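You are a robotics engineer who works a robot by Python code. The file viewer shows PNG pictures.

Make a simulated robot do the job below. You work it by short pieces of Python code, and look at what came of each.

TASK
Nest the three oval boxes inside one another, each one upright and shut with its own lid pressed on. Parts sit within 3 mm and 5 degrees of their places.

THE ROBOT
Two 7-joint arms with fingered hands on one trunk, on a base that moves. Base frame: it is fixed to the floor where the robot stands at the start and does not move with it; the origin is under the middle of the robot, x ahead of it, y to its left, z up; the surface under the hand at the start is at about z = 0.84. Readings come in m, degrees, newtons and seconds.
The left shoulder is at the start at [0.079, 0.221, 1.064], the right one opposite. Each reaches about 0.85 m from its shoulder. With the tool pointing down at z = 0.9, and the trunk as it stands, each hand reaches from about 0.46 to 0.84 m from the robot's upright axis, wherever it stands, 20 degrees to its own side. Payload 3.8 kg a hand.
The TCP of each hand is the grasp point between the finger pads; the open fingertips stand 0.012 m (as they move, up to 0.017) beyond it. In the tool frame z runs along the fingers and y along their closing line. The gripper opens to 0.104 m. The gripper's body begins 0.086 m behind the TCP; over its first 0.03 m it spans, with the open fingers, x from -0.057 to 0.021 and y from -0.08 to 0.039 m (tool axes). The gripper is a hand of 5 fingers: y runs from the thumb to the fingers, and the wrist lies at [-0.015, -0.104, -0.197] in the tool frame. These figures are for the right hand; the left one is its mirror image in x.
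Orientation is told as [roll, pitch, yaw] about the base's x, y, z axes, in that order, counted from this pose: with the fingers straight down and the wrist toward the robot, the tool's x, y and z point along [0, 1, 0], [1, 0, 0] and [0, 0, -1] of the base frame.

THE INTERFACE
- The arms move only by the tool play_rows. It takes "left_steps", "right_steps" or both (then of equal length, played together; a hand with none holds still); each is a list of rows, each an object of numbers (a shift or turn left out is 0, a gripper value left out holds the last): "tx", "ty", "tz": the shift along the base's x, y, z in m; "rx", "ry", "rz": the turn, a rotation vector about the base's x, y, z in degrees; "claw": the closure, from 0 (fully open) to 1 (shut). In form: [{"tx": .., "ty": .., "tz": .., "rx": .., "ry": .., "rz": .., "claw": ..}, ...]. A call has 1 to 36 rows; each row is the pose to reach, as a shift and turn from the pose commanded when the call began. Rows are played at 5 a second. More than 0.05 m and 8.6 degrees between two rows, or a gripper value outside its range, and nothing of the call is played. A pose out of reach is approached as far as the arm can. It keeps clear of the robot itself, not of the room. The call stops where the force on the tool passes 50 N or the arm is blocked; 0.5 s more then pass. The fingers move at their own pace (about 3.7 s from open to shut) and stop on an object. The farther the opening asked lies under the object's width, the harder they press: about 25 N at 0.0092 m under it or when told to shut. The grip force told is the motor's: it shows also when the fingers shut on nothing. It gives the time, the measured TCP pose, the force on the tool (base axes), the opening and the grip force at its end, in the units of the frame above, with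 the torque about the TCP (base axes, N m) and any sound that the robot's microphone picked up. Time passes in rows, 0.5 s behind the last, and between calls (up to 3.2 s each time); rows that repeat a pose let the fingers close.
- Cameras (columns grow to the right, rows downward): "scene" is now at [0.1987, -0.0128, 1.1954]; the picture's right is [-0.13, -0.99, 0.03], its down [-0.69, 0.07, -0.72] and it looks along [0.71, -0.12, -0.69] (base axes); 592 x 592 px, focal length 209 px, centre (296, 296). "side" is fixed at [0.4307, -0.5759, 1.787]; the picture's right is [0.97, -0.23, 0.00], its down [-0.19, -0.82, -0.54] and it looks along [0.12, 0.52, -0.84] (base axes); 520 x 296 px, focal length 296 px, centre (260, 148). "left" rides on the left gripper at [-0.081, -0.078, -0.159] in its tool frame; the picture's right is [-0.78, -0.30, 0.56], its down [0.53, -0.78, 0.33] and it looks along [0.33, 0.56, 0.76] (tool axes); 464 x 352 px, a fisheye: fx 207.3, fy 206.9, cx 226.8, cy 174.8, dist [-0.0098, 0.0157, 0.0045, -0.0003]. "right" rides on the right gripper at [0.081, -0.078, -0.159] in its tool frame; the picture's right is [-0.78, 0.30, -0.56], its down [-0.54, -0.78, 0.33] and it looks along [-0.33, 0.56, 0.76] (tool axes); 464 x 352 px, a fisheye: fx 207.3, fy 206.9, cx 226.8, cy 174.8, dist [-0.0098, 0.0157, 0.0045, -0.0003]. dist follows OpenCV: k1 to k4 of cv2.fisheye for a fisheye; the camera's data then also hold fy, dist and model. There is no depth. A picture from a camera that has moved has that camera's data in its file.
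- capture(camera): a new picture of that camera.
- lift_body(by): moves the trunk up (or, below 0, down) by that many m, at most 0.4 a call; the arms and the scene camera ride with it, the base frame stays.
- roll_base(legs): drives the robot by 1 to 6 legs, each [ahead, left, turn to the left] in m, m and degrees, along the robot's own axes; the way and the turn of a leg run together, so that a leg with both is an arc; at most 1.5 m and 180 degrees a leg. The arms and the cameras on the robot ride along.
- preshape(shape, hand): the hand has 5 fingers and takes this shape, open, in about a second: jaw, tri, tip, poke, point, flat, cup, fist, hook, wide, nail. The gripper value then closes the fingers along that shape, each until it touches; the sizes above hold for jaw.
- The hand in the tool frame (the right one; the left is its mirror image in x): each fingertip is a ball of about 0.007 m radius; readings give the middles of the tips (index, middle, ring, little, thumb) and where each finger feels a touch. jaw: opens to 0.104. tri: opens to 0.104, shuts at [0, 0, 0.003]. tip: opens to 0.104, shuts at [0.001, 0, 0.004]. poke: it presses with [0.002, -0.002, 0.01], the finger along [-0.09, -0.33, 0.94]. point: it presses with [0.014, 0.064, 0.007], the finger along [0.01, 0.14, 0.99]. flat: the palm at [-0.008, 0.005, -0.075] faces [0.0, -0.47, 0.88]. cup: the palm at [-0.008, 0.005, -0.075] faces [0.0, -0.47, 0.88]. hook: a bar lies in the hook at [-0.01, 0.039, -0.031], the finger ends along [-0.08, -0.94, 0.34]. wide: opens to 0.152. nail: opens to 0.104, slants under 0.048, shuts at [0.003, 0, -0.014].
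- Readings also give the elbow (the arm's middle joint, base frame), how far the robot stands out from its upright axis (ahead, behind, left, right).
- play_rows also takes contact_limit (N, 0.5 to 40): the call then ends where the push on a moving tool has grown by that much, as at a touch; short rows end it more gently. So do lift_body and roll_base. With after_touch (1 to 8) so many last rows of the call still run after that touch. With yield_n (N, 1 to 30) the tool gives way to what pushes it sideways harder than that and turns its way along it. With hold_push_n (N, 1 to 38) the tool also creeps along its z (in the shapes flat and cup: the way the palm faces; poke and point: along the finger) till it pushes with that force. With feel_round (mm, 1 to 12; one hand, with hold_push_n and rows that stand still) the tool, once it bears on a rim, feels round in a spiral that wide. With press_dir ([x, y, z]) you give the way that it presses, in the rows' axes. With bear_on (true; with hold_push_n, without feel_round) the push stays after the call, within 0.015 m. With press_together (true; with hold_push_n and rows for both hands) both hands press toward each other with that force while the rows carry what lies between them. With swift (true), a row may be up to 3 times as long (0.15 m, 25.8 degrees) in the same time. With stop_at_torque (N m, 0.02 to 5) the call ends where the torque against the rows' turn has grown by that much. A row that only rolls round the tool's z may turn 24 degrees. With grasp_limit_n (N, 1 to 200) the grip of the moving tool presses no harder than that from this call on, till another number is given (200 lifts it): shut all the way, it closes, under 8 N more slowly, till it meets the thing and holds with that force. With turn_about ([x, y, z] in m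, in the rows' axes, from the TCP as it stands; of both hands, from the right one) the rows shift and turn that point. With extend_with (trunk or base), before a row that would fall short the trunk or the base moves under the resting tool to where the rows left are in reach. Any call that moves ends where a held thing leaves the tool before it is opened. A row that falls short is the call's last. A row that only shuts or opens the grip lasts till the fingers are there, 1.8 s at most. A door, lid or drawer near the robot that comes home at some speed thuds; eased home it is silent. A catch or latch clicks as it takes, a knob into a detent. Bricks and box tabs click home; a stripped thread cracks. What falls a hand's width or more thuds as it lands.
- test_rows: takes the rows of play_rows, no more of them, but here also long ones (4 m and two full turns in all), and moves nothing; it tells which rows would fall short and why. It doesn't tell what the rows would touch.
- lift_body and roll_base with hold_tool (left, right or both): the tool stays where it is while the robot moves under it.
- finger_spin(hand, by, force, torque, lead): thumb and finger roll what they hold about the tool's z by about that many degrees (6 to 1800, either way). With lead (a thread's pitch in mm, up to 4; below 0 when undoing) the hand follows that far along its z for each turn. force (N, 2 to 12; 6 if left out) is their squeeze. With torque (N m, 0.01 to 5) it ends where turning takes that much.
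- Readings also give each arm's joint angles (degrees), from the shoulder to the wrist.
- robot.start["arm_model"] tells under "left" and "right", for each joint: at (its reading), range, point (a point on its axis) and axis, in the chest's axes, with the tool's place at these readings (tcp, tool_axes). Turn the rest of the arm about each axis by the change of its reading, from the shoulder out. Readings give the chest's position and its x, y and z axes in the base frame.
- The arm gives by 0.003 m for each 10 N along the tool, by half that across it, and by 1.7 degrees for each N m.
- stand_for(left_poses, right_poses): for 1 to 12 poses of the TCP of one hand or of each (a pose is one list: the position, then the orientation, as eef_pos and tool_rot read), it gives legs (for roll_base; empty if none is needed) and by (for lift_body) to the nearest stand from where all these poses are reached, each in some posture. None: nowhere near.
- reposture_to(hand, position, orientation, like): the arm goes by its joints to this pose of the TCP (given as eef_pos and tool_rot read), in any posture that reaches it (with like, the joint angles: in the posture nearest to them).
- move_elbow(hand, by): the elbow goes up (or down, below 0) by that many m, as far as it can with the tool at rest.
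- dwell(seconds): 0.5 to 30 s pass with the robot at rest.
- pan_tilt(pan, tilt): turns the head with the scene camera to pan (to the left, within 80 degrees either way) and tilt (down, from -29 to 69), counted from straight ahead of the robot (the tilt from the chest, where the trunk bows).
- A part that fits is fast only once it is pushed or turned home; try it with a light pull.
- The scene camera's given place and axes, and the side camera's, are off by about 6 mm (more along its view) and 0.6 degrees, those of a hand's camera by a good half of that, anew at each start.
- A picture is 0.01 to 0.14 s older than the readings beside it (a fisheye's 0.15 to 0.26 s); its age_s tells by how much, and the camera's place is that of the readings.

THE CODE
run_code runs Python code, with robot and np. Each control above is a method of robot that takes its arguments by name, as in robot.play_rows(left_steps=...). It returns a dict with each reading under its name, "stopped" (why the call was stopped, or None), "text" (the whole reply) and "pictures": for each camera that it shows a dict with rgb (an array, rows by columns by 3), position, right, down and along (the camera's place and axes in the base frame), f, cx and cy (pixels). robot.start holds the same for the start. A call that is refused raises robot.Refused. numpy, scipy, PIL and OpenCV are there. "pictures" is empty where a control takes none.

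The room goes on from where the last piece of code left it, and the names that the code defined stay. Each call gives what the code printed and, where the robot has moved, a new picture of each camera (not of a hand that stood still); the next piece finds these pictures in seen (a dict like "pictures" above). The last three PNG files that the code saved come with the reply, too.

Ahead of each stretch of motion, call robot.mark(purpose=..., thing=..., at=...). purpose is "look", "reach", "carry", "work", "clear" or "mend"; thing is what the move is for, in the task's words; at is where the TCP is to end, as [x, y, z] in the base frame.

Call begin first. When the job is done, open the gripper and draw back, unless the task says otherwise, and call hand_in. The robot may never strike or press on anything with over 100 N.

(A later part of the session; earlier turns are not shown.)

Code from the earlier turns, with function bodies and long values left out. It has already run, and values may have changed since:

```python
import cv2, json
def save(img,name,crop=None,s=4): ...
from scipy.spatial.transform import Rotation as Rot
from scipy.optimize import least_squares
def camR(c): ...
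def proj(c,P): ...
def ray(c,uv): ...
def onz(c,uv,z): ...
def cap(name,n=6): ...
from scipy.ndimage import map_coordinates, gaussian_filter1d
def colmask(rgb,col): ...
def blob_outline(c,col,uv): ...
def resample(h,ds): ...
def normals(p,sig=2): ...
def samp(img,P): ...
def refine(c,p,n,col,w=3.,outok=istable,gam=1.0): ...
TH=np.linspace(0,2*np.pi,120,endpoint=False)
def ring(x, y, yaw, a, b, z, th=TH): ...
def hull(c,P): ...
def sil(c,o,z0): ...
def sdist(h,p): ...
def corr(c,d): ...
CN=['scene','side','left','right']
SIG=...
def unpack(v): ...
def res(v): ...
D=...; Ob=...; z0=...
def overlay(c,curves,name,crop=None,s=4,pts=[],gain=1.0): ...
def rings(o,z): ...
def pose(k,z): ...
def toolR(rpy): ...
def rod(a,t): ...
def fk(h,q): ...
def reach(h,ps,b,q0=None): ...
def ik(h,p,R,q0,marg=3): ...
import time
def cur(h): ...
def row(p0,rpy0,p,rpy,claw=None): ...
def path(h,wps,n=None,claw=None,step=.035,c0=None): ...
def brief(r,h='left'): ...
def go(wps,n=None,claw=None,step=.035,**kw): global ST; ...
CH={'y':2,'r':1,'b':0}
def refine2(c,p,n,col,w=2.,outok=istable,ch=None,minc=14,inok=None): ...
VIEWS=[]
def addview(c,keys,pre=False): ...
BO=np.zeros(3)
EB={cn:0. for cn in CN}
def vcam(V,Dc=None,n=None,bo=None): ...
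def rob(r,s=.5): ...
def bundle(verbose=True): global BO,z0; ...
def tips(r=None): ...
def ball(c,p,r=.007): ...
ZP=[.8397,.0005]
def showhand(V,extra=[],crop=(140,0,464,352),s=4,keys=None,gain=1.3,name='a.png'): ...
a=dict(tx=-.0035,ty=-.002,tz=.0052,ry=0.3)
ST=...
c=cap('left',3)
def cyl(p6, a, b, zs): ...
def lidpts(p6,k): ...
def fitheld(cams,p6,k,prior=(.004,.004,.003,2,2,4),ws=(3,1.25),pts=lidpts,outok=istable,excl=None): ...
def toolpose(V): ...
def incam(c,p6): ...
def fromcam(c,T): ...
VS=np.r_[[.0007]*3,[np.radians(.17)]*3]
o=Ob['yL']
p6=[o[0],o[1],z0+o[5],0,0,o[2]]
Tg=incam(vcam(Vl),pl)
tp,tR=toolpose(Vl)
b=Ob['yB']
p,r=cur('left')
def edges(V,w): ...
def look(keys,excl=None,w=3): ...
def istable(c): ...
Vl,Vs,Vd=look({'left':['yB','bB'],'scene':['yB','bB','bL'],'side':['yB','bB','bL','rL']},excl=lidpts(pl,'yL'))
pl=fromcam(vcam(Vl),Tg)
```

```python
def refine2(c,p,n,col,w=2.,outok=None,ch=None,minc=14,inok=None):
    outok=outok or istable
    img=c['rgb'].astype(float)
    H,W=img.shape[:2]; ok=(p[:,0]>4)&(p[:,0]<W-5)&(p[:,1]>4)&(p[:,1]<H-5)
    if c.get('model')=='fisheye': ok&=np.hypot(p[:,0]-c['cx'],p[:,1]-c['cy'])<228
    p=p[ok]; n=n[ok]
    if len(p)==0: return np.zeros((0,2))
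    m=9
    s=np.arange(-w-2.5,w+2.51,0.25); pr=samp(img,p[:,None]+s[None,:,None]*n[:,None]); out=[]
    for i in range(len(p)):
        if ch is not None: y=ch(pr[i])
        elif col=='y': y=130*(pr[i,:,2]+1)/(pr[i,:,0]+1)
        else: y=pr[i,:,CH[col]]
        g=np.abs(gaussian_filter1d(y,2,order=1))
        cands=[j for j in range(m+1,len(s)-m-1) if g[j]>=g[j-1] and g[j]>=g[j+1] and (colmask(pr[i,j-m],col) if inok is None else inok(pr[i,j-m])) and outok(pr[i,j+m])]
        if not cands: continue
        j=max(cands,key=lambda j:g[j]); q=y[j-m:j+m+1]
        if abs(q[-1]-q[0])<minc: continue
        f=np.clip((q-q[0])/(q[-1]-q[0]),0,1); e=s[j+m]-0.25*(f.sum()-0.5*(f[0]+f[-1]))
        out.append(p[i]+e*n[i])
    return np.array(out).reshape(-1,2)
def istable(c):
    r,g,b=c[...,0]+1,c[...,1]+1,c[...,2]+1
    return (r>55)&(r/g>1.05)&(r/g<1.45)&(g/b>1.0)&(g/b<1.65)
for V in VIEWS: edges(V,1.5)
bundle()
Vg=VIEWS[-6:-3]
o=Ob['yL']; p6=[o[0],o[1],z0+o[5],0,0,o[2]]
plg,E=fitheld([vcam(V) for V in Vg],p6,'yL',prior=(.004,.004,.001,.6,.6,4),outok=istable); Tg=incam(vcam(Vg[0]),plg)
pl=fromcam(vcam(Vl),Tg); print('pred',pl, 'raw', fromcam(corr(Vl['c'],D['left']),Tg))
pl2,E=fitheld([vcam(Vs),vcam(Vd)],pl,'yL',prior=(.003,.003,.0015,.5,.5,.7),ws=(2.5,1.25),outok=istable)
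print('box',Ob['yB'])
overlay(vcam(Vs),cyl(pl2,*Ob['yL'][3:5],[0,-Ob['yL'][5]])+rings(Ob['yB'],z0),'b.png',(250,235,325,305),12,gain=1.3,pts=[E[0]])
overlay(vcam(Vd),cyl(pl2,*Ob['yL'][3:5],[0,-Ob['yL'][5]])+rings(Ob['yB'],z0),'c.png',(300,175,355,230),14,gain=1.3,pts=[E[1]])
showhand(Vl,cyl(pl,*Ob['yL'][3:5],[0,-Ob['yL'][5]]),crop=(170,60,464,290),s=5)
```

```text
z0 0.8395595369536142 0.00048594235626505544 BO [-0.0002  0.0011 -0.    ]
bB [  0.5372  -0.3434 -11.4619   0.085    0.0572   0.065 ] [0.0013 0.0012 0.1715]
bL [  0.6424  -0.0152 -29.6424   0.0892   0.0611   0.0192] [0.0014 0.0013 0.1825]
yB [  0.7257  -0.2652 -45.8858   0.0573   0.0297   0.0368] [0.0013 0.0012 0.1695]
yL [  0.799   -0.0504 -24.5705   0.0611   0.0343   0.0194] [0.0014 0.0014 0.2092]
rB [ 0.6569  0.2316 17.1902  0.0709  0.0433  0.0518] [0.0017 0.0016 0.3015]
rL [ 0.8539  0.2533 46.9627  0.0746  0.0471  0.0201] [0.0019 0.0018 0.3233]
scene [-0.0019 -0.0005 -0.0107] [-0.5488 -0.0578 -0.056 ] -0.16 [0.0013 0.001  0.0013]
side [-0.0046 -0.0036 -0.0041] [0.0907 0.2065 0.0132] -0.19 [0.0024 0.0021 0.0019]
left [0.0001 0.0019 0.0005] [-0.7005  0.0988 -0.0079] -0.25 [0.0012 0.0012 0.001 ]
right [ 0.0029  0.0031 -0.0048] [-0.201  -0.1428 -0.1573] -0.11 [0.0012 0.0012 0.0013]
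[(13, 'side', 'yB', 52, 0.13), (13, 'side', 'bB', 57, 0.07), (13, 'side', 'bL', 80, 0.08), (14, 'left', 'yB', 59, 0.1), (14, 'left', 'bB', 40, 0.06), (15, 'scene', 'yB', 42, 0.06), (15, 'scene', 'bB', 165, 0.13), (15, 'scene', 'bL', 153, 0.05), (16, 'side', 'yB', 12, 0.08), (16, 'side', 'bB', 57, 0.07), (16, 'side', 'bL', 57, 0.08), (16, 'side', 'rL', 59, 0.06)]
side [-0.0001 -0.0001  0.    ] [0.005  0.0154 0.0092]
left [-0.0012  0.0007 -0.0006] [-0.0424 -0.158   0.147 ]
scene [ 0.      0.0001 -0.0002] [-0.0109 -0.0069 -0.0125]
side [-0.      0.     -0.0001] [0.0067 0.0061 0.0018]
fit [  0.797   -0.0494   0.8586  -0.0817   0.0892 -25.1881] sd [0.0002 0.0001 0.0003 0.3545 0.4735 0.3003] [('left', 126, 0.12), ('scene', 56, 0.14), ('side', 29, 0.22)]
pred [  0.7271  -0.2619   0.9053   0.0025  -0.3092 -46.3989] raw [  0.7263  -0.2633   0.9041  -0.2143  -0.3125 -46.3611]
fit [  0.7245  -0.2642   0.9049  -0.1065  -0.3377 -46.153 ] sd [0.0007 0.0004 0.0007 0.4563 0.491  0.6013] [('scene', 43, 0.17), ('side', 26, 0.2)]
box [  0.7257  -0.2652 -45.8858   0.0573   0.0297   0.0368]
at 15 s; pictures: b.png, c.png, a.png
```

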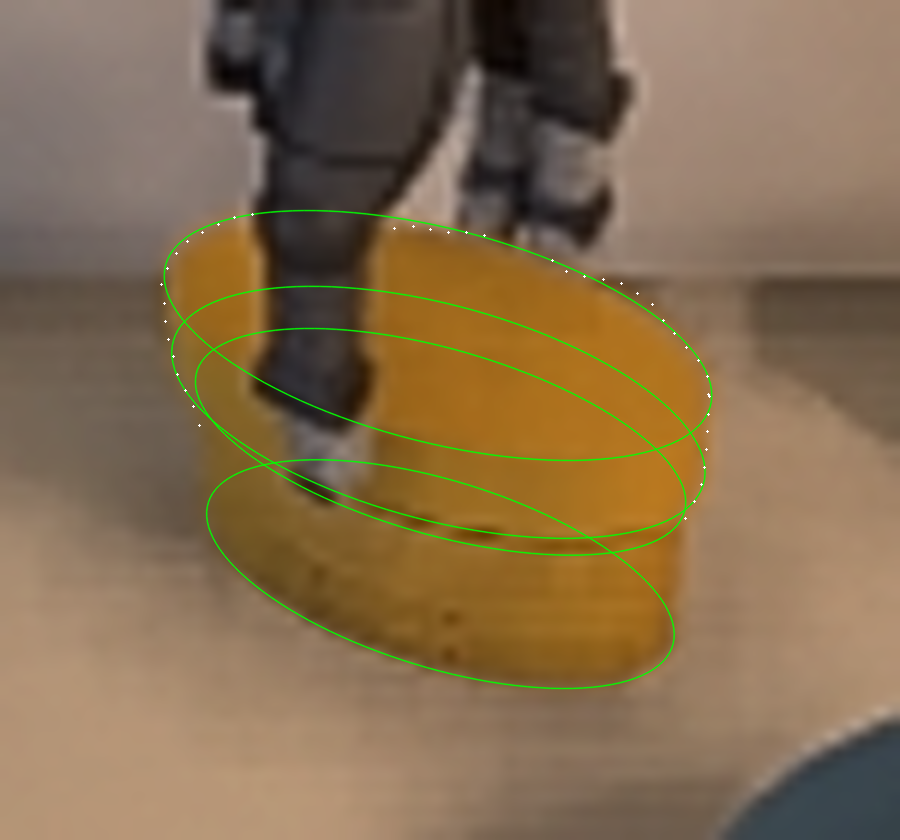

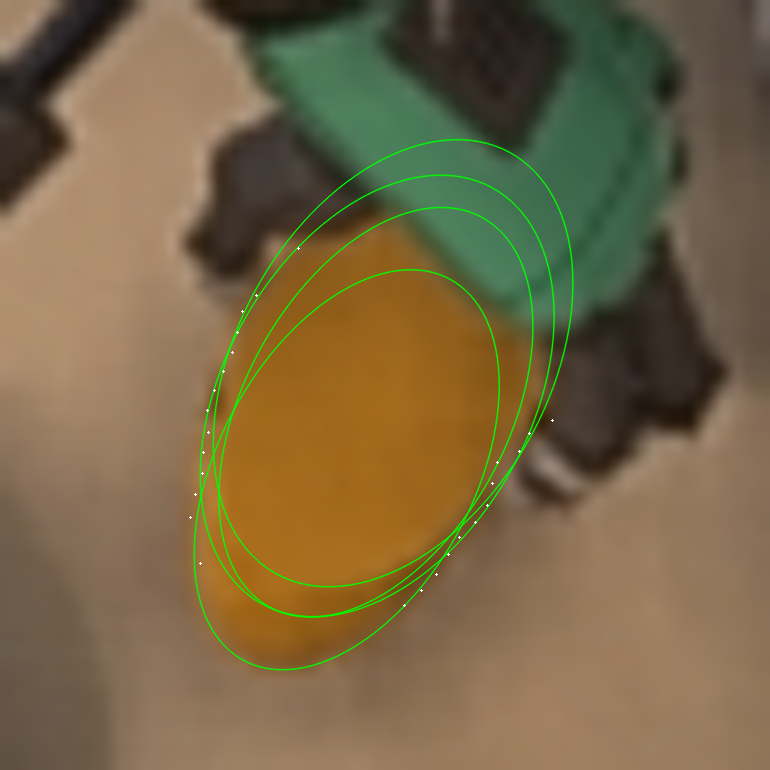

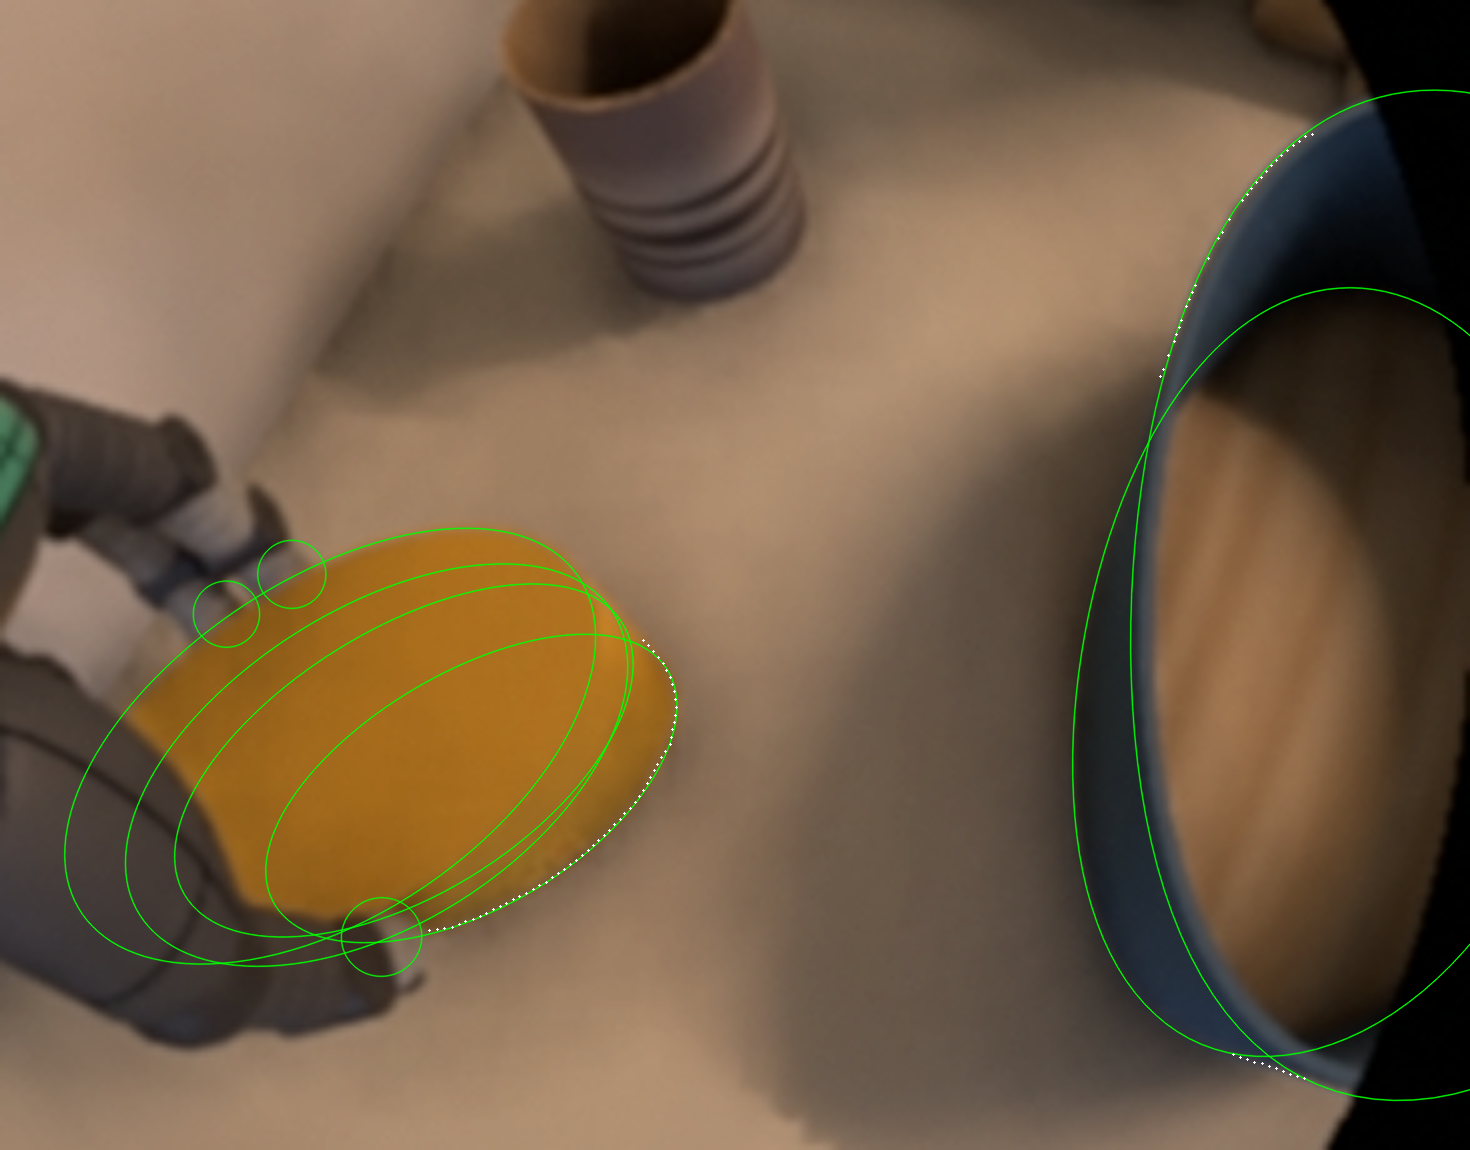

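```python
SH={k:np.zeros(2) for k in Ob}   # 4th harmonic (m), taper (m)
IN={cn:np.zeros(7) for cn in CN} # fscale, dcx, dcy, bias y,r,b, chroma scale
CI={'y':0,'r':1,'b':2}; CS={'y':1,'r':0,'b':-1}
def ringS(x,y,yaw,a,b,z,h4=0.):
    c,s=np.cos(np.radians(yaw)),np.sin(np.radians(yaw)); d=h4*np.sin(2*TH)**2
    u=(b+d)*np.cos(TH); v=(a+d)*np.sin(TH)
    return np.stack([x+c*u-s*v,y+s*u+c*v,np.full_like(u,z)],1)
def opts(o,z,sh):
    return np.vstack([ringS(o[0],o[1],o[2],o[3]-sh[1],o[4]-sh[1],z,sh[0]),ringS(*o[:5],z+o[5],sh[0])])
def icam(c,I,col):
    c=dict(c); s=1+I[0]+I[6]*CS[col]; c['f']=c['f']*s
    if 'fy' in c: c['fy']=c['fy']*s
    c['cx']=c['cx']+I[1]; c['cy']=c['cy']+I[2]; return c
def bundle2(sI=(.005,.5,.5,.25,.25,.25,.002),sS=(.001,.001),commit=False,nit=6):
    global z0,BO
    P={'z':(np.array([z0]),[ZP[0]],[ZP[1]]),'BO':(BO,np.zeros(3),[.002,.002,.003])}
    for k in Ob: P['o'+k]=(Ob[k],Ob[k],[1,1,1000,1,1,1]); P['s'+k]=(SH[k],np.zeros(2),sS)
    for cn in CN: P['D'+cn]=(D[cn],np.zeros(6),SIG[cn]); P['I'+cn]=(IN[cn],np.zeros(7),sI)
    for j,V in enumerate(VIEWS): P['v%d'%j]=(V['n'],np.zeros(6),VS if V['c']['name'] in('left','right') else VS*(.5 if V['c']['name']=='scene' else .02))
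    ix={}; n=0
    for k in P: ix[k]=np.arange(n,n+len(P[k][0])); n+=len(P[k][0])
    x,mu,sig=[np.concatenate([np.array(P[k][i],float) for k in P]) for i in range(3)]
    def f(x,j,k):
        V=VIEWS[j]; cn=V['c']['name']; I=x[ix['I'+cn]]
        c=icam(vcam(V,x[ix['D'+cn]],x[ix['v%d'%j]],x[ix['BO']]),I,k[0])
        return sdist(hull(c,opts(x[ix['o'+k]],x[0],x[ix['s'+k]])),V['e'][k])-I[3+CI[k[0]]]
    for it in range(nit):
        Hs=np.diag(1/sig**2); g=(x-mu)/sig**2; cost=0
        for j,V in enumerate(VIEWS):
            cn=V['c']['name']
            for k in V['keys']:
                if len(V['e'][k])<8: continue
                r=f(x,j,k); idx=np.concatenate([ix[q] for q in ['z','BO','o'+k,'s'+k,'D'+cn,'I'+cn,'v%d'%j]]); J=[]
                for i in idx:
                    x2=x.copy(); x2[i]+=1e-5; J.append((f(x2,j,k)-r)/1e-5)
                J=np.array(J).T; w=V.get('w',1)/(1+(r/.3)**2)/.5**2; cost+=np.sum(.36*np.log1p((r/.3)**2))
                Hs[np.ix_(idx,idx)]+=J.T@(J*w[:,None]); g[idx]+=J.T@(w*r)
        x=x-np.linalg.solve(Hs,g)
    sd=np.sqrt(np.diag(np.linalg.inv(Hs)))
    print('cost',cost,'prior',np.sum(((x-mu)/sig)**2),'z',x[0])
    for k in Ob: print(k,x[ix['o'+k]],x[ix['s'+k]]*1000,sd[ix['s'+k]]*1000)
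    for cn in CN: d=x[ix['D'+cn]]; print(cn,d[:3],np.degrees(d[3:]),x[ix['I'+cn]],sd[ix['I'+cn]][[0,1,6]])
    for j,V in enumerate(VIEWS):
        if V['c']['name']=='left': d=x[ix['v%d'%j]]; print(j,d[:3],np.degrees(d[3:]))
    if commit:
        z0=x[0]; BO=x[ix['BO']]
        for k in Ob: Ob[k]=x[ix['o'+k]]; SH[k]=x[ix['s'+k]]
        for cn in CN: D[cn]=x[ix['D'+cn]]; IN[cn]=x[ix['I'+cn]]
        for j,V in enumerate(VIEWS): V['n']=x[ix['v%d'%j]]
t=time.time(); bundle2(); print(time.time()-t)
```

```text
cost 469.3795513433194 prior 69.4383454599414 z 0.8396808430203401
bB [  0.5372  -0.3431 -11.461    0.0841   0.0565   0.0646] [-0.0534 -0.9782] [0.0992 0.1442]
bL [  0.6421  -0.0151 -29.5914   0.0888   0.0608   0.0188] [-0.0618 -0.0874] [0.1011 0.1179]
yB [  0.7254  -0.2652 -46.0565   0.0567   0.0293   0.0368] [ 0.0065 -0.8957] [0.0926 0.1778]
yL [  0.7984  -0.0504 -24.7256   0.0613   0.0346   0.0194] [-0.053   0.1582] [0.1079 0.1951]
rB [ 0.657   0.2317 17.0102  0.0703  0.0429  0.0513] [ 0.0242 -0.6041] [0.1743 0.2575]
rL [ 0.8536  0.2532 46.7966  0.0742  0.0468  0.0198] [0.1224 0.0401] [0.2554 0.3144]
scene [-0.0023  0.0004 -0.0111] [-0.4449 -0.0882 -0.0314] [ 0.0017 -0.2148 -0.2336 -0.2018 -0.0245 -0.0287  0.0001] [0.0029 0.2871 0.0006]
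side [-0.0033 -0.0023 -0.0028] [0.1468 0.1161 0.0478] [-0.0013 -0.0624  0.0323 -0.1586 -0.1342 -0.0743  0.0003] [0.0039 0.4866 0.0007]
left [ 0.001   0.002  -0.0007] [-0.607  -0.0072  0.0132] [ 0.0025  0.1128 -0.5082 -0.3393 -0.2854 -0.0641 -0.0009] [0.0021 0.4056 0.0004]
right [ 0.0013  0.0028 -0.001 ] [-0.2686 -0.0738 -0.111 ] [-0.0062 -0.0628 -0.1431 -0.2034 -0.0009  0.0458  0.0001] [0.0027 0.4377 0.0003]
2 [-0.0001  0.0002 -0.0003] [-0.0613  0.2239 -0.061 ]
5 [ 0.0013 -0.0009  0.0012] [0.0832 0.174  0.0297]
9 [-0.0007 -0.     -0.0022] [-0.0745 -0.0039 -0.2869]
10 [0.0001 0.0003 0.0014] [-0.1089 -0.1209  0.0769]
11 [ 0.0004 -0.      0.0003] [-0.0233 -0.0741  0.0552]
14 [-0.0008  0.0006 -0.0004] [-0.0559 -0.2018  0.1914]
5.105607271194458
at 15 s; pictures: none, as the robot has not moved
```

```python
VS=np.r_[[.001]*3,[np.radians(.22)]*3]
bundle2(sI=(.003,.5,.5,.25,.25,.25,1e-5),sS=(1e-5,.001),commit=True)
def fcam(V,n=None): return icam(vcam(V,n=n),IN[V['c']['name']],'r')
def eb(c,k): return IN[c['name']][3+CI[k[0]]]
def OP(k): return opts(Ob[k],z0,SH[k])
def getedges(c,P,col,w,excl=None,**kw):
    p=resample(hull(c,P),1.5); n=normals(p)
    if excl is not None:
        m=sdist(hull(c,excl),p)>1.5; p=p[m]; n=n[m]
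    return refine2(c,p,n,col,w,**kw)
def edges(V,w):
    for k in V['keys']: V['e'][k]=getedges(fcam(V),OP(k),k[0],w,V.get('excl'))
def rs(c,P,e,k): return sdist(hull(c,P),e)-eb(c,k)
def fitheld(cams,p6,k,prior=(.004,.004,.003,2,2,4),ws=(3,1.25),pts=lidpts,excl=None,**kw):
    p6=np.array(p6,float); mu=p6.copy()
    for w in ws:
        E=[getedges(c,pts(p6,k),k[0],w,excl,**kw) for c in cams]
        def f(x):
            return np.concatenate([rob(rs(c,pts(x,k),e,k),.3)/.5 for c,e in zip(cams,E) if len(e)]+[(x-mu)/prior])
        s=least_squares(f,p6,x_scale=[.001]*3+[1]*3); p6=s.x
    sd=np.sqrt(np.diag(np.linalg.inv(s.jac.T@s.jac)))
    print('fit',p6,'sd',sd,[(c['name'],len(e),round(float(np.median(np.abs(rs(c,pts(p6,k),e,k)))),2)) for c,e in zip(cams,E) if len(e)])
    return p6,E
def joint(Vl,others,T,k,pts=lidpts,excl=None):
    n=Vl['n'].copy(); cams=[fcam(V) for V in others]
    for w in (2.5,1.25):
        E=[getedges(c,pts(fromcam(fcam(Vl,n),T),k),k[0],w,excl) for c in cams]
        def f(n):
            cl=fcam(Vl,n); P=pts(fromcam(cl,T),k)
            return np.concatenate([rob(rs(c,P,e,k),.3)/.5 for c,e in zip(cams,E) if len(e)]+[rob(rs(cl,OP(q),e,q),.3)/.5 for q,e in Vl['e'].items() if len(e)]+[n/VS])
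        s=least_squares(f,n,x_scale=VS); n=s.x
    cl=fcam(Vl,n); p6=fromcam(cl,T)
    print('joint',p6,'n',n[:3],np.degrees(n[3:]),[(c['name'],len(e),round(float(np.median(np.abs(rs(c,pts(p6,k),e,k)))),2)) for c,e in zip(cams,E) if len(e)],{q:round(float(np.median(np.abs(rs(cl,OP(q),e,q)))),2) for q,e in Vl['e'].items() if len(e)})
    return p6
plg,E=fitheld([fcam(V) for V in Vg],plg,'yL',prior=(.004,.004,.001,.6,.6,4)); Tg=incam(fcam(Vg[0]),plg)
pl=fromcam(fcam(Vl),Tg); print('hand',pl)
pl2,E=fitheld([fcam(Vs),fcam(Vd)],pl,'yL',prior=(.003,.003,.0015,.5,.5,.7),ws=(2.5,1.25))
pj=joint(Vl,[Vs,Vd],Tg,'yL'); print('box',Ob['yB'])
```

```text
cost 463.47113800047 prior 56.16546349498438 z 0.8396470162767745
bB [  0.5387  -0.3433 -11.4897   0.084    0.0564   0.0646] [-0.0005 -0.9753] [0.0099 0.1376]
bL [  0.6437  -0.0154 -29.6556   0.0888   0.0607   0.0189] [-0.0005 -0.0707] [0.01   0.1164]
yB [  0.7271  -0.2654 -46.0838   0.0567   0.0293   0.0368] [ 0.    -0.966] [0.0099 0.1715]
yL [  0.8002  -0.0506 -24.7774   0.0614   0.0346   0.0193] [-0.0002  0.1512] [0.01  0.191]
rB [ 0.6588  0.2314 16.9886  0.0703  0.043   0.0513] [ 0.0001 -0.5967] [0.01   0.2526]
rL [ 0.8554  0.2529 46.8641  0.0742  0.0467  0.02  ] [0.0001 0.0387] [0.01   0.3092]
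scene [-0.0022 -0.0006 -0.0096] [-0.4376 -0.0778 -0.0045] [ 0.001  -0.0544 -0.221  -0.1956 -0.0278 -0.0213  0.    ] [0.0023 0.2699 0.    ]
side [-0.0032 -0.002  -0.0032] [0.1689 0.1952 0.0287] [-0.0006 -0.1009  0.0126 -0.1551 -0.1322 -0.0728  0.    ] [0.0027 0.4766 0.    ]
left [0.0006 0.0013 0.0007] [-0.5219 -0.0675  0.0163] [ 0.0016  0.1408 -0.4172 -0.3576 -0.2816 -0.0531 -0.    ] [0.0019 0.409  0.    ]
right [ 0.0017  0.0023 -0.0014] [-0.2008 -0.0911 -0.0593] [-0.0036 -0.0438 -0.1303 -0.2034 -0.0036  0.0552  0.    ] [0.0022 0.4375 0.    ]
2 [0.     0.0006 0.    ] [-0.0637  0.2754 -0.0745]
5 [ 0.0018 -0.0015  0.0016] [-0.0171  0.1984  0.0773]
9 [-0.0008  0.0001 -0.0025] [-0.0466 -0.033  -0.2998]
10 [-0.0001  0.0003  0.0014] [-0.0882 -0.1206  0.058 ]
11 [ 0.0003 -0.0001  0.0003] [ 0.0101 -0.1053  0.0678]
14 [-0.0012  0.0009 -0.0008] [-0.1409 -0.2598  0.182 ]
fit [  0.7986  -0.0495   0.8584  -0.0319   0.0453 -25.4821] sd [0.0002 0.0001 0.0003 0.3556 0.4427 0.3139] [('left', 125, 0.11), ('scene', 56, 0.13), ('side', 29, 0.21)]
hand [  0.7281  -0.262    0.9049   0.1236  -0.2368 -46.6283]
fit [  0.7261  -0.2644   0.9041  -0.0824  -0.3079 -46.2457] sd [0.0005 0.0003 0.0005 0.4199 0.4828 0.5206] [('scene', 44, 0.12), ('side', 25, 0.17)]
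joint [  0.7282  -0.2622   0.9048   0.1069  -0.1989 -46.6533] n [-0.0012  0.0008 -0.0007] [-0.1521 -0.2189  0.2054] [('scene', 39, 0.7), ('side', 22, 0.32)] {'yB': 0.12, 'bB': 0.06}
box [  0.7271  -0.2654 -46.0838   0.0567   0.0293   0.0368]
at 15 s; pictures: none, as the robot has not moved
```

```python
c=cap('left',4); print(c['age_s'],Vl['c']['age_s'],c['position'],Vl['c']['position'],seen['left']['position'] if 'left' in seen else None)
def shift(a,b,box):
    g=lambda im: cv2.cvtColor(im[box[1]:box[3],box[0]:box[2]],cv2.COLOR_RGB2GRAY).astype(np.float32)
    w=np.eye(2,3,dtype=np.float32); cc,w=cv2.findTransformECC(g(a),g(b),w,cv2.MOTION_TRANSLATION); return w[:,2],cc
print(shift(Vl['c']['rgb'],c['rgb'],(260,35,345,130)))
for j,V in enumerate(VIEWS): print(j,V['c']['name'],V['c']['age_s'],end='; ')
```

```text
0.25 0.25 [ 0.6156 -0.2671  1.061 ] [ 0.6156 -0.2671  1.061 ] [ 0.6156 -0.2671  1.061 ]
(array([0.0086, 0.005 ], dtype=float32), 0.9999497854439107)
0 scene 0.056; 1 side 0.051; 2 left 0.223; 3 right 0.222; 4 scene 0.028; 5 left 0.229; 6 right 0.228; 7 scene 0.041; 8 right 0.24; 9 left 0.242; 10 left 0.232; 11 left 0.241; 12 scene 0.04; 13 side 0.035; 14 left 0.25; 15 scene 0.049; 16 side 0.045;
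at 15 s; pictures: none, as the robot has not moved
```

```python
def nudge(d,rv=(0,0,0),fr=(.5,.85,1,1),claw=None,**kw):
    global ST
    rows=[dict(tx=d[0]*f,ty=d[1]*f,tz=d[2]*f,rx=rv[0]*f,ry=rv[1]*f,rz=rv[2]*f) for f in fr]
    rows=[{k:float(x) for k,x in r.items()} for r in rows]
    if claw is not None:
        for r in rows: r['claw']=claw
    ST=robot.play_rows(left_steps=rows,**kw); brief(ST)
nudge([.001,-.001,-.0055],[0,.2,.3])
import inspect
for j in [5,6,8,9,14]: VIEWS[j]['vs']=4
for j in [4]: VIEWS[j]['vs']=2
VS=np.r_[[.0006]*3,[np.radians(.15)]*3]
def bundle2(sI=(.002,.4,.4,.25,.25,.25,1e-5),sS=(1e-5,.001),nit=5,verbose=True):
    global z0,BO
    P={'z':(np.array([z0]),[ZP[0]],[ZP[1]]),'BO':(BO,np.zeros(3),[.002,.002,.003])}
    for k in Ob: P['o'+k]=(Ob[k],Ob[k],[1,1,1000,1,1,1]); P['s'+k]=(SH[k],np.zeros(2),sS)
    for cn in CN: P['D'+cn]=(D[cn],np.zeros(6),SIG[cn]); P['I'+cn]=(IN[cn],np.zeros(7),sI)
    for j,V in enumerate(VIEWS): P['v%d'%j]=(V['n'],np.zeros(6),V.get('vs',1)*(VS if V['c']['name'] in('left','right') else VS*(.5 if V['c']['name']=='scene' else .02)))
    ix={}; n=0
    for k in P: ix[k]=np.arange(n,n+len(P[k][0])); n+=len(P[k][0])
    x,mu,sig=[np.concatenate([np.array(P[k][i],float) for k in P]) for i in range(3)]
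    def f(x,j,k):
        V=VIEWS[j]; cn=V['c']['name']; I=x[ix['I'+cn]]
        c=icam(vcam(V,x[ix['D'+cn]],x[ix['v%d'%j]],x[ix['BO']]),I,k[0])
        return sdist(hull(c,opts(x[ix['o'+k]],x[0],x[ix['s'+k]])),V['e'][k])-I[3+CI[k[0]]]
    for it in range(nit):
        Hs=np.diag(1/sig**2); g=(x-mu)/sig**2; cost=0
        for j,V in enumerate(VIEWS):
            cn=V['c']['name']
            for k in V['keys']:
                if len(V['e'][k])<8: continue
                r=f(x,j,k); idx=np.concatenate([ix[q] for q in ['z','BO','o'+k,'s'+k,'D'+cn,'I'+cn,'v%d'%j]]); J=[]
                for i in idx:
                    x2=x.copy(); x2[i]+=1e-5; J.append((f(x2,j,k)-r)/1e-5)
                J=np.array(J).T; w=V.get('w',1)/(1+(r/.3)**2)/.5**2; cost+=np.sum(.36*np.log1p((r/.3)**2))
                Hs[np.ix_(idx,idx)]+=J.T@(J*w[:,None]); g[idx]+=J.T@(w*r)
        x=x-np.linalg.solve(Hs,g)
    z0=x[0]; BO=x[ix['BO']]
    for k in Ob: Ob[k]=x[ix['o'+k]]; SH[k]=x[ix['s'+k]]
    for cn in CN: D[cn]=x[ix['D'+cn]]; IN[cn]=x[ix['I'+cn]]
    for j,V in enumerate(VIEWS): V['n']=x[ix['v%d'%j]]
    if verbose:
        print('cost',cost,'prior',np.sum(((x-mu)/sig)**2),'z',x[0])
        for k in Ob: print(k,Ob[k],SH[k]*1000)
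        for cn in CN: d=D[cn]; print(cn,d[:3],np.degrees(d[3:]),IN[cn])
        for j,V in enumerate(VIEWS):
            if V['c']['name']=='left': d=V['n']; print(j,camR(V['c'])@d[:3],np.degrees(d[3:]))
def look(keys,excl=None,w=3,verbose=False):
    out=[]
    for cn in keys:
        addview(cap(cn,4),keys[cn]); V=VIEWS[-1]; V['p']=ST['left_eef_pos']; V['r']=ST['left_tool_rot']; V['excl']=excl; edges(V,w); out.append(V)
    bundle2(verbose=False,nit=4)
    for V in out: edges(V,1.25)
    bundle2(verbose=verbose,nit=4)
    for V in out: print(V['c']['name'],'view noise',camR(V['c'])@V['n'][:3],np.degrees(V['n'][3:]),{k:len(e) for k,e in V['e'].items()})
    return out
pl=fromcam(corr(cap('left',1),D['left']),Tg)
Vl,Vs,Vd=look({'left':['yB','bB'],'scene':['yB','bB','bL'],'side':['yB','bB','bL','rL']},excl=lidpts(pl,'yL'),verbose=True)
plg,E=fitheld([fcam(V) for V in Vg],plg,'yL',prior=(.004,.004,.001,.6,.6,4)); Tg=incam(fcam(Vg[0]),plg)
pl=fromcam(fcam(Vl),Tg); print('hand',pl)
pl2,E=fitheld([fcam(Vs),fcam(Vd)],pl,'yL',prior=(.003,.003,.0015,.5,.5,.7),ws=(2.5,1.25))
pj=joint(Vl,[Vs,Vd],Tg,'yL'); print('box',Ob['yB'])
```

```text
t: 16.4
left_eef_pos: [0.7309, -0.2648, 0.8964]
left_tool_rot: [0.0, -0.2, -45.3]
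left_ft_force: [0.3, 0.2, -0.5]
left_wrist_torque: [0.0, -0.02, 0.0]
left_grip_width: 0.0581
left_grasp_force: 18.3
left_shape: tri
left_fingertips: [[-0.0083, 0.0355, 0.0046], [0.0087, 0.036, 0.0038], [0.0244, -0.0032, -0.0654], [0.0371, -0.0063, -0.0712], [-0.0005, -0.0409, 0.0023]]
left_touch: [[-0.009, 0.0305, 0.004], [0.0082, 0.0309, 0.0038], -, -, [-0.0014, -0.0355, 0.0024]]
left_joint angles: [93.8, 19.2, -71.4, 83.0, 62.3, -70.1, 26.5]
left joints allow a turn about the tool's z of: [70.0, -110.0]
cost 492.63538656555755 prior 42.195918760473305 z 0.8396809978899803
bB [  0.5403  -0.3441 -11.421    0.0837   0.0562   0.064 ] [-0.0008 -1.0503]
bL [  0.6447  -0.017  -29.64     0.0885   0.0604   0.0187] [-0.0005 -0.0513]
yB [  0.7278  -0.2662 -46.04     0.0564   0.0292   0.0367] [ 0.0001 -1.1106]
yL [  0.8007  -0.052  -24.7984   0.0613   0.0345   0.0191] [-0.0001  0.1111]
rB [ 0.6597  0.2294 16.9222  0.0702  0.043   0.0511] [ 0.0001 -0.5539]
rL [ 0.8558  0.2509 46.904   0.0741  0.0467  0.0199] [0.0001 0.0349]
scene [-0.0015 -0.0016 -0.007 ] [-0.4765 -0.1252 -0.0119] [ 0.0004 -0.1362 -0.2044 -0.1985 -0.0333  0.0344  0.    ]
side [-0.0013  0.0002 -0.0013] [0.2243 0.1748 0.0024] [-0.0001 -0.0937  0.0068 -0.1628 -0.1311 -0.0461  0.    ]
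left [0.0011 0.0003 0.0021] [-0.5683 -0.0048  0.0291] [ 0.0014  0.0629 -0.3624 -0.3673 -0.2774 -0.0157 -0.    ]
right [ 0.0019  0.0017 -0.0004] [-0.1841 -0.1468 -0.0591] [-0.0019  0.0174 -0.1178 -0.2112 -0.0122  0.0826  0.    ]
2 [-0.0001  0.     -0.0003] [-0.0885  0.1824 -0.0747]
5 [ 0.003  -0.0035 -0.0023] [-0.2195  0.1583  0.1858]
9 [-0.0022  0.0001  0.0026] [ 0.0823 -0.2185 -0.3523]
10 [ 0.0005  0.0002 -0.0005] [-0.0567 -0.1327  0.0591]
11 [-0.     -0.0003  0.    ] [ 0.0477 -0.0281  0.0124]
14 [0.0007 0.0008 0.0015] [-0.3765 -0.3734  0.28  ]
17 [-0.0004  0.0003  0.0006] [-0.0458  0.004   0.005 ]
left view noise [-0.0004  0.0003  0.0006] [-0.0458  0.004   0.005 ] {'yB': 56, 'bB': 37}
scene view noise [-0.  0.  0.] [-0.0042  0.0025 -0.004 ] {'yB': 40, 'bB': 165, 'bL': 152}
side view noise [-0. -0. -0.] [-0.0002 -0.      0.    ] {'yB': 14, 'bB': 56, 'bL': 57, 'rL': 59}
fit [  0.7989  -0.0509   0.8582  -0.1976   0.1765 -25.484 ] sd [0.0002 0.0001 0.0003 0.3553 0.4373 0.3161] [('left', 127, 0.11), ('scene', 56, 0.13), ('side', 29, 0.18)]
hand [  0.7286  -0.2654   0.8985  -0.0593  -0.1436 -46.8795]
fit [  0.7285  -0.2651   0.8987  -0.0914  -0.2111 -46.7176] sd [0.0005 0.0003 0.0005 0.4208 0.4832 0.5276] [('scene', 41, 0.15), ('side', 24, 0.15)]
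joint [  0.7286  -0.2653   0.8985  -0.0598  -0.1612 -46.8635] n [-0.0002  0.0002 -0.0008] [-0.0408 -0.0099 -0.0137] [('scene', 40, 0.12), ('side', 23, 0.15)] {'yB': 0.13, 'bB': 0.17}
box [  0.7278  -0.2662 -46.04     0.0564   0.0292   0.0367]
at 16 s; pictures: scene, left, side
```

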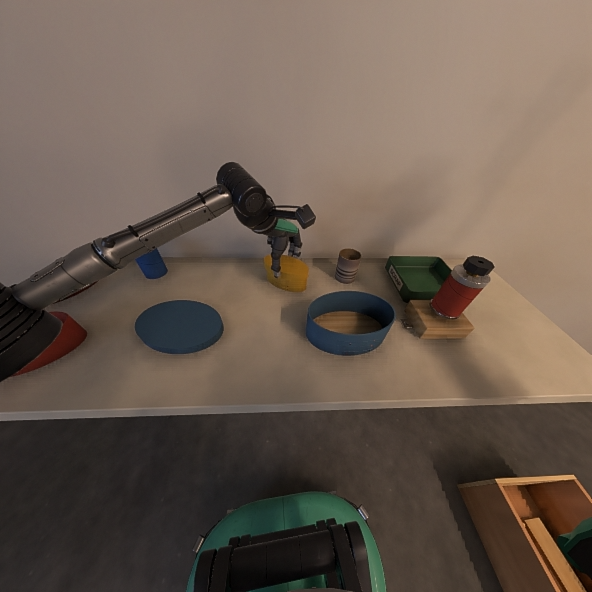

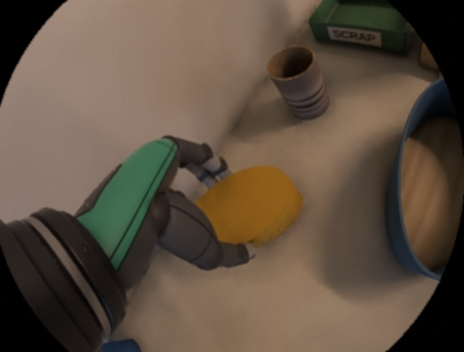

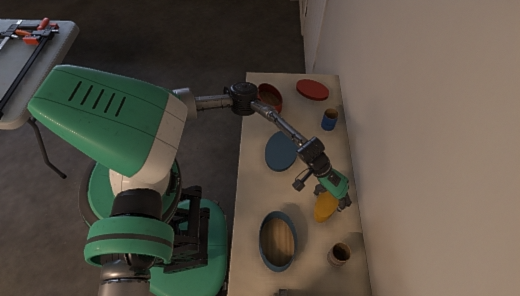

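```python
robot.mark(purpose='work',thing='lid of the small yellow box',at=[.730,-.266,.878])
a=dict(tx=-.0008,ty=-.0009,rz=.7)
rows=[dict(a,tz=-.0005)]+[dict(a,tz=-.0015*i) for i in range(1,16)]
ST=robot.play_rows(left_steps=rows,contact_limit=6); brief(ST)
```

```text
t: 20.3
left_eef_pos: [0.7292, -0.2668, 0.879]
left_tool_rot: [-0.1, -0.2, -44.5]
left_ft_force: [0.5, -0.5, 2.0]
left_wrist_torque: [-0.01, 0.01, -0.01]
left_grip_width: 0.0574
left_grasp_force: 17.5
left_shape: tri
left_fingertips: [[-0.0083, 0.0355, 0.0046], [0.0087, 0.036, 0.0038], [0.0244, -0.0032, -0.0654], [0.0371, -0.0063, -0.0712], [-0.0005, -0.0409, 0.0023]]
left_touch: [[-0.0095, 0.0308, 0.0046], [0.0075, 0.0312, 0.0039], -, -, [-0.0004, -0.0344, 0.0031]]
left_joint angles: [92.1, 19.1, -72.1, 83.4, 60.2, -69.0, 28.0]
left joints allow a turn about the tool's z of: [70.0, -110.0]
stopped in row 16 (left hand): the force on the tool changed by as much as was asked; the commanded pose now lies on the row's line, as far along as the tool got
STOPPED stopped in row 16 (left hand): the force on the tool changed by as much as was asked; the commanded pose now lies on the row's line, as far along as the tool got
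at 20 s; pictures: scene, left, side
```

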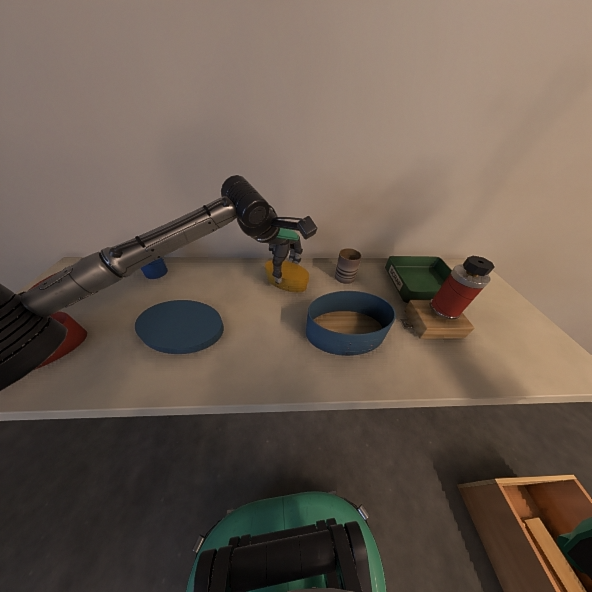

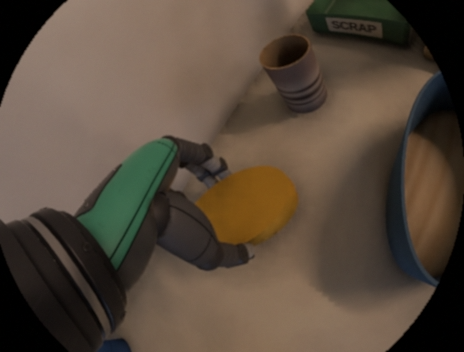

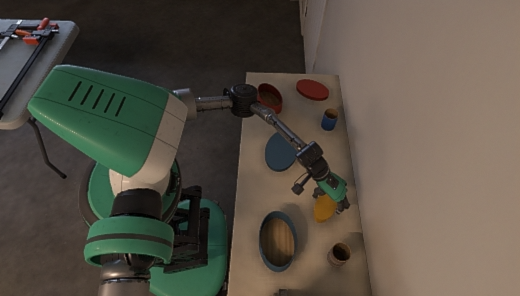

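```python
ST=robot.play_rows(left_steps=[dict(tz=0.)]*6,hold_push_n=18); brief(ST)
c=cap('left',3); save(c['rgb'],'a.png',(170,130,330,290),6)
c=cap('scene',3); save(c['rgb'],'b.png',(250,235,325,305),12)
```

```text
t: 21.7
left_eef_pos: [0.7296, -0.2673, 0.8769]
left_tool_rot: [-0.3, -0.5, -44.4]
left_ft_force: [1.6, 1.1, 16.7]
left_mean force: [1.26, 0.54, 12.24]
left_wrist_torque: [0.05, 0.04, 0.0]
left_grip_width: 0.0572
left_grasp_force: 17.8
left_shape: tri
left_fingertips: [[-0.0092, 0.0344, 0.0035], [0.0087, 0.036, 0.0038], [0.0244, -0.0032, -0.0654], [0.0371, -0.0063, -0.0712], [0.0, -0.0397, 0.0023]]
left_touch: [[-0.0094, 0.0316, 0.0038], [0.0081, 0.0318, 0.0033], -, -, [-0.0013, -0.0342, 0.0031]]
left_joint angles: [91.5, 19.2, -72.1, 83.4, 59.5, -68.3, 28.2]
left joints allow a turn about the tool's z of: [70.0, -110.0]
heard: snap
at 22 s; pictures: scene, left, side, a.png, b.png
```

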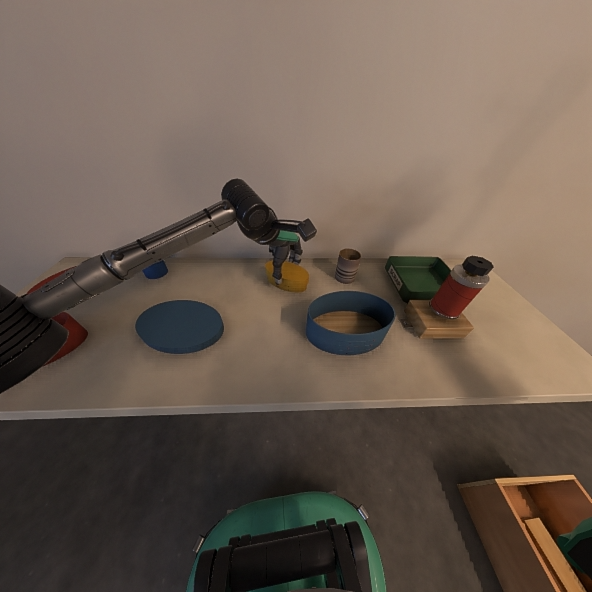

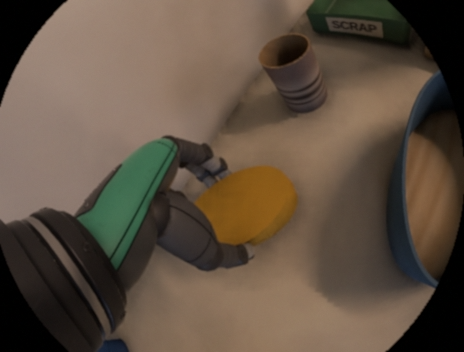

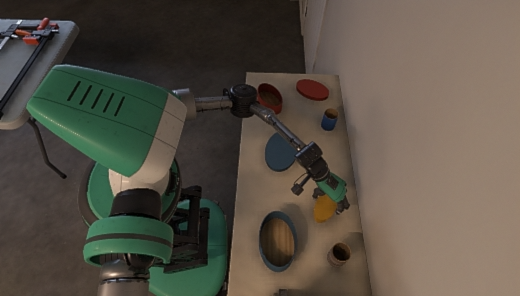

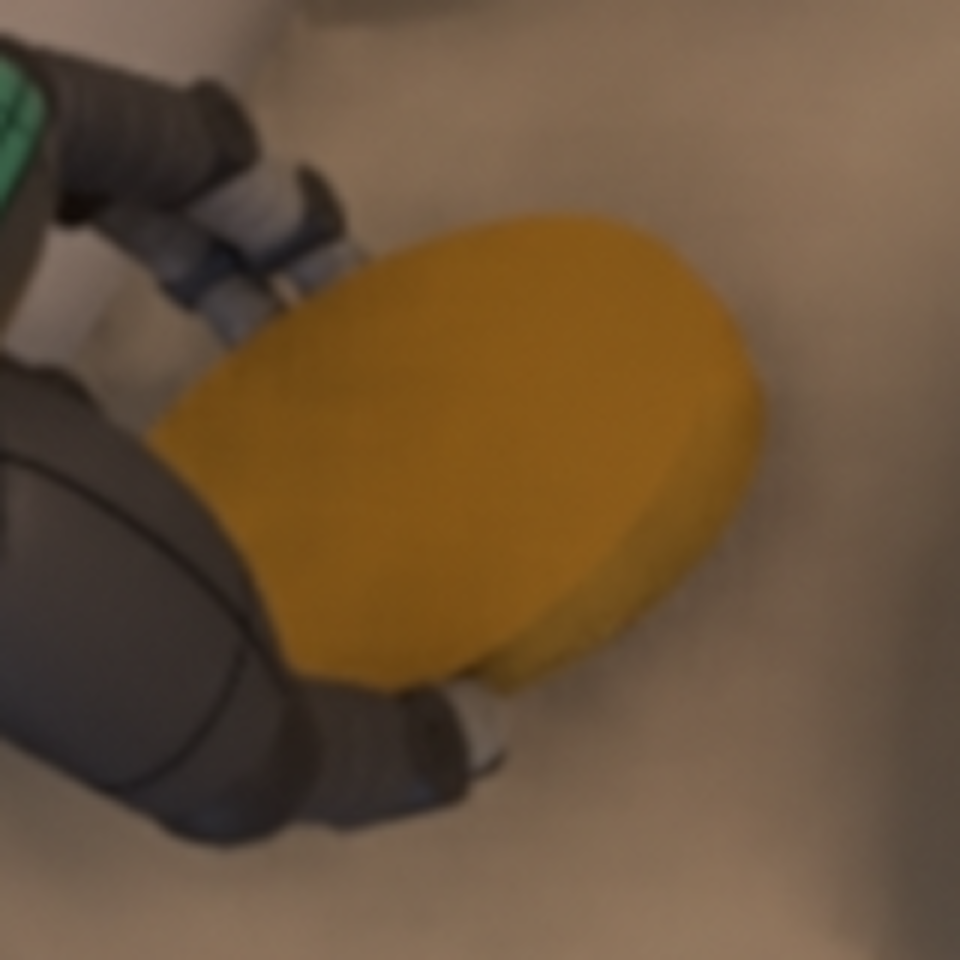

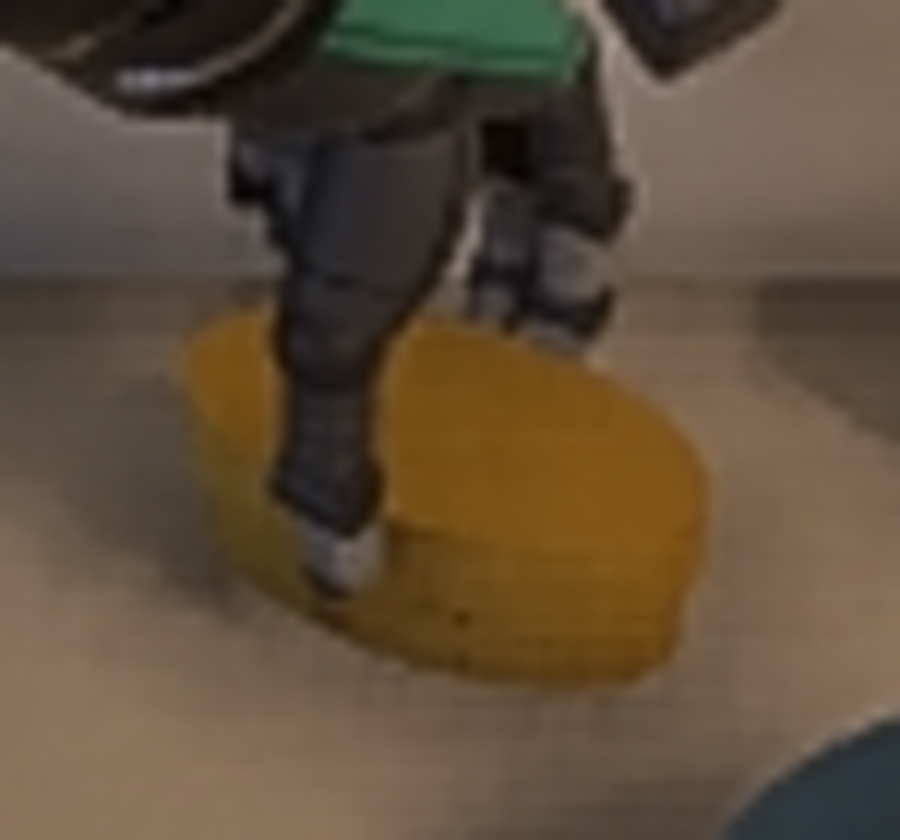

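```python
robot.mark(purpose='carry',thing='shut small yellow box',at=[.66,.229,.903])
nudge([0,0,.028],fr=(.12,.3,.55,.8,1))
c=cap('scene',3); save(c['rgb'],'b.png',(250,235,325,305),10)
```

```text
t: 23.1
left_eef_pos: [0.7299, -0.2671, 0.8933]
left_tool_rot: [-0.4, -0.1, -44.5]
left_ft_force: [0.7, -0.6, 0.5]
left_wrist_torque: [0.0, -0.04, -0.01]
left_grip_width: 0.0572
left_grasp_force: 17.6
left_shape: tri
left_fingertips: [[-0.0092, 0.0344, 0.0035], [0.0087, 0.036, 0.0038], [0.0244, -0.0032, -0.0654], [0.0371, -0.0063, -0.0712], [0.0, -0.0397, 0.0023]]
left_touch: [[-0.0093, 0.0307, 0.0046], [0.0079, 0.0311, 0.0039], -, -, [-0.0009, -0.0348, 0.0027]]
left_joint angles: [93.0, 18.9, -70.8, 83.2, 61.0, -70.6, 27.6]
left joints allow a turn about the tool's z of: [80.0, -110.0]
at 23 s; pictures: scene, left, side, b.png
```

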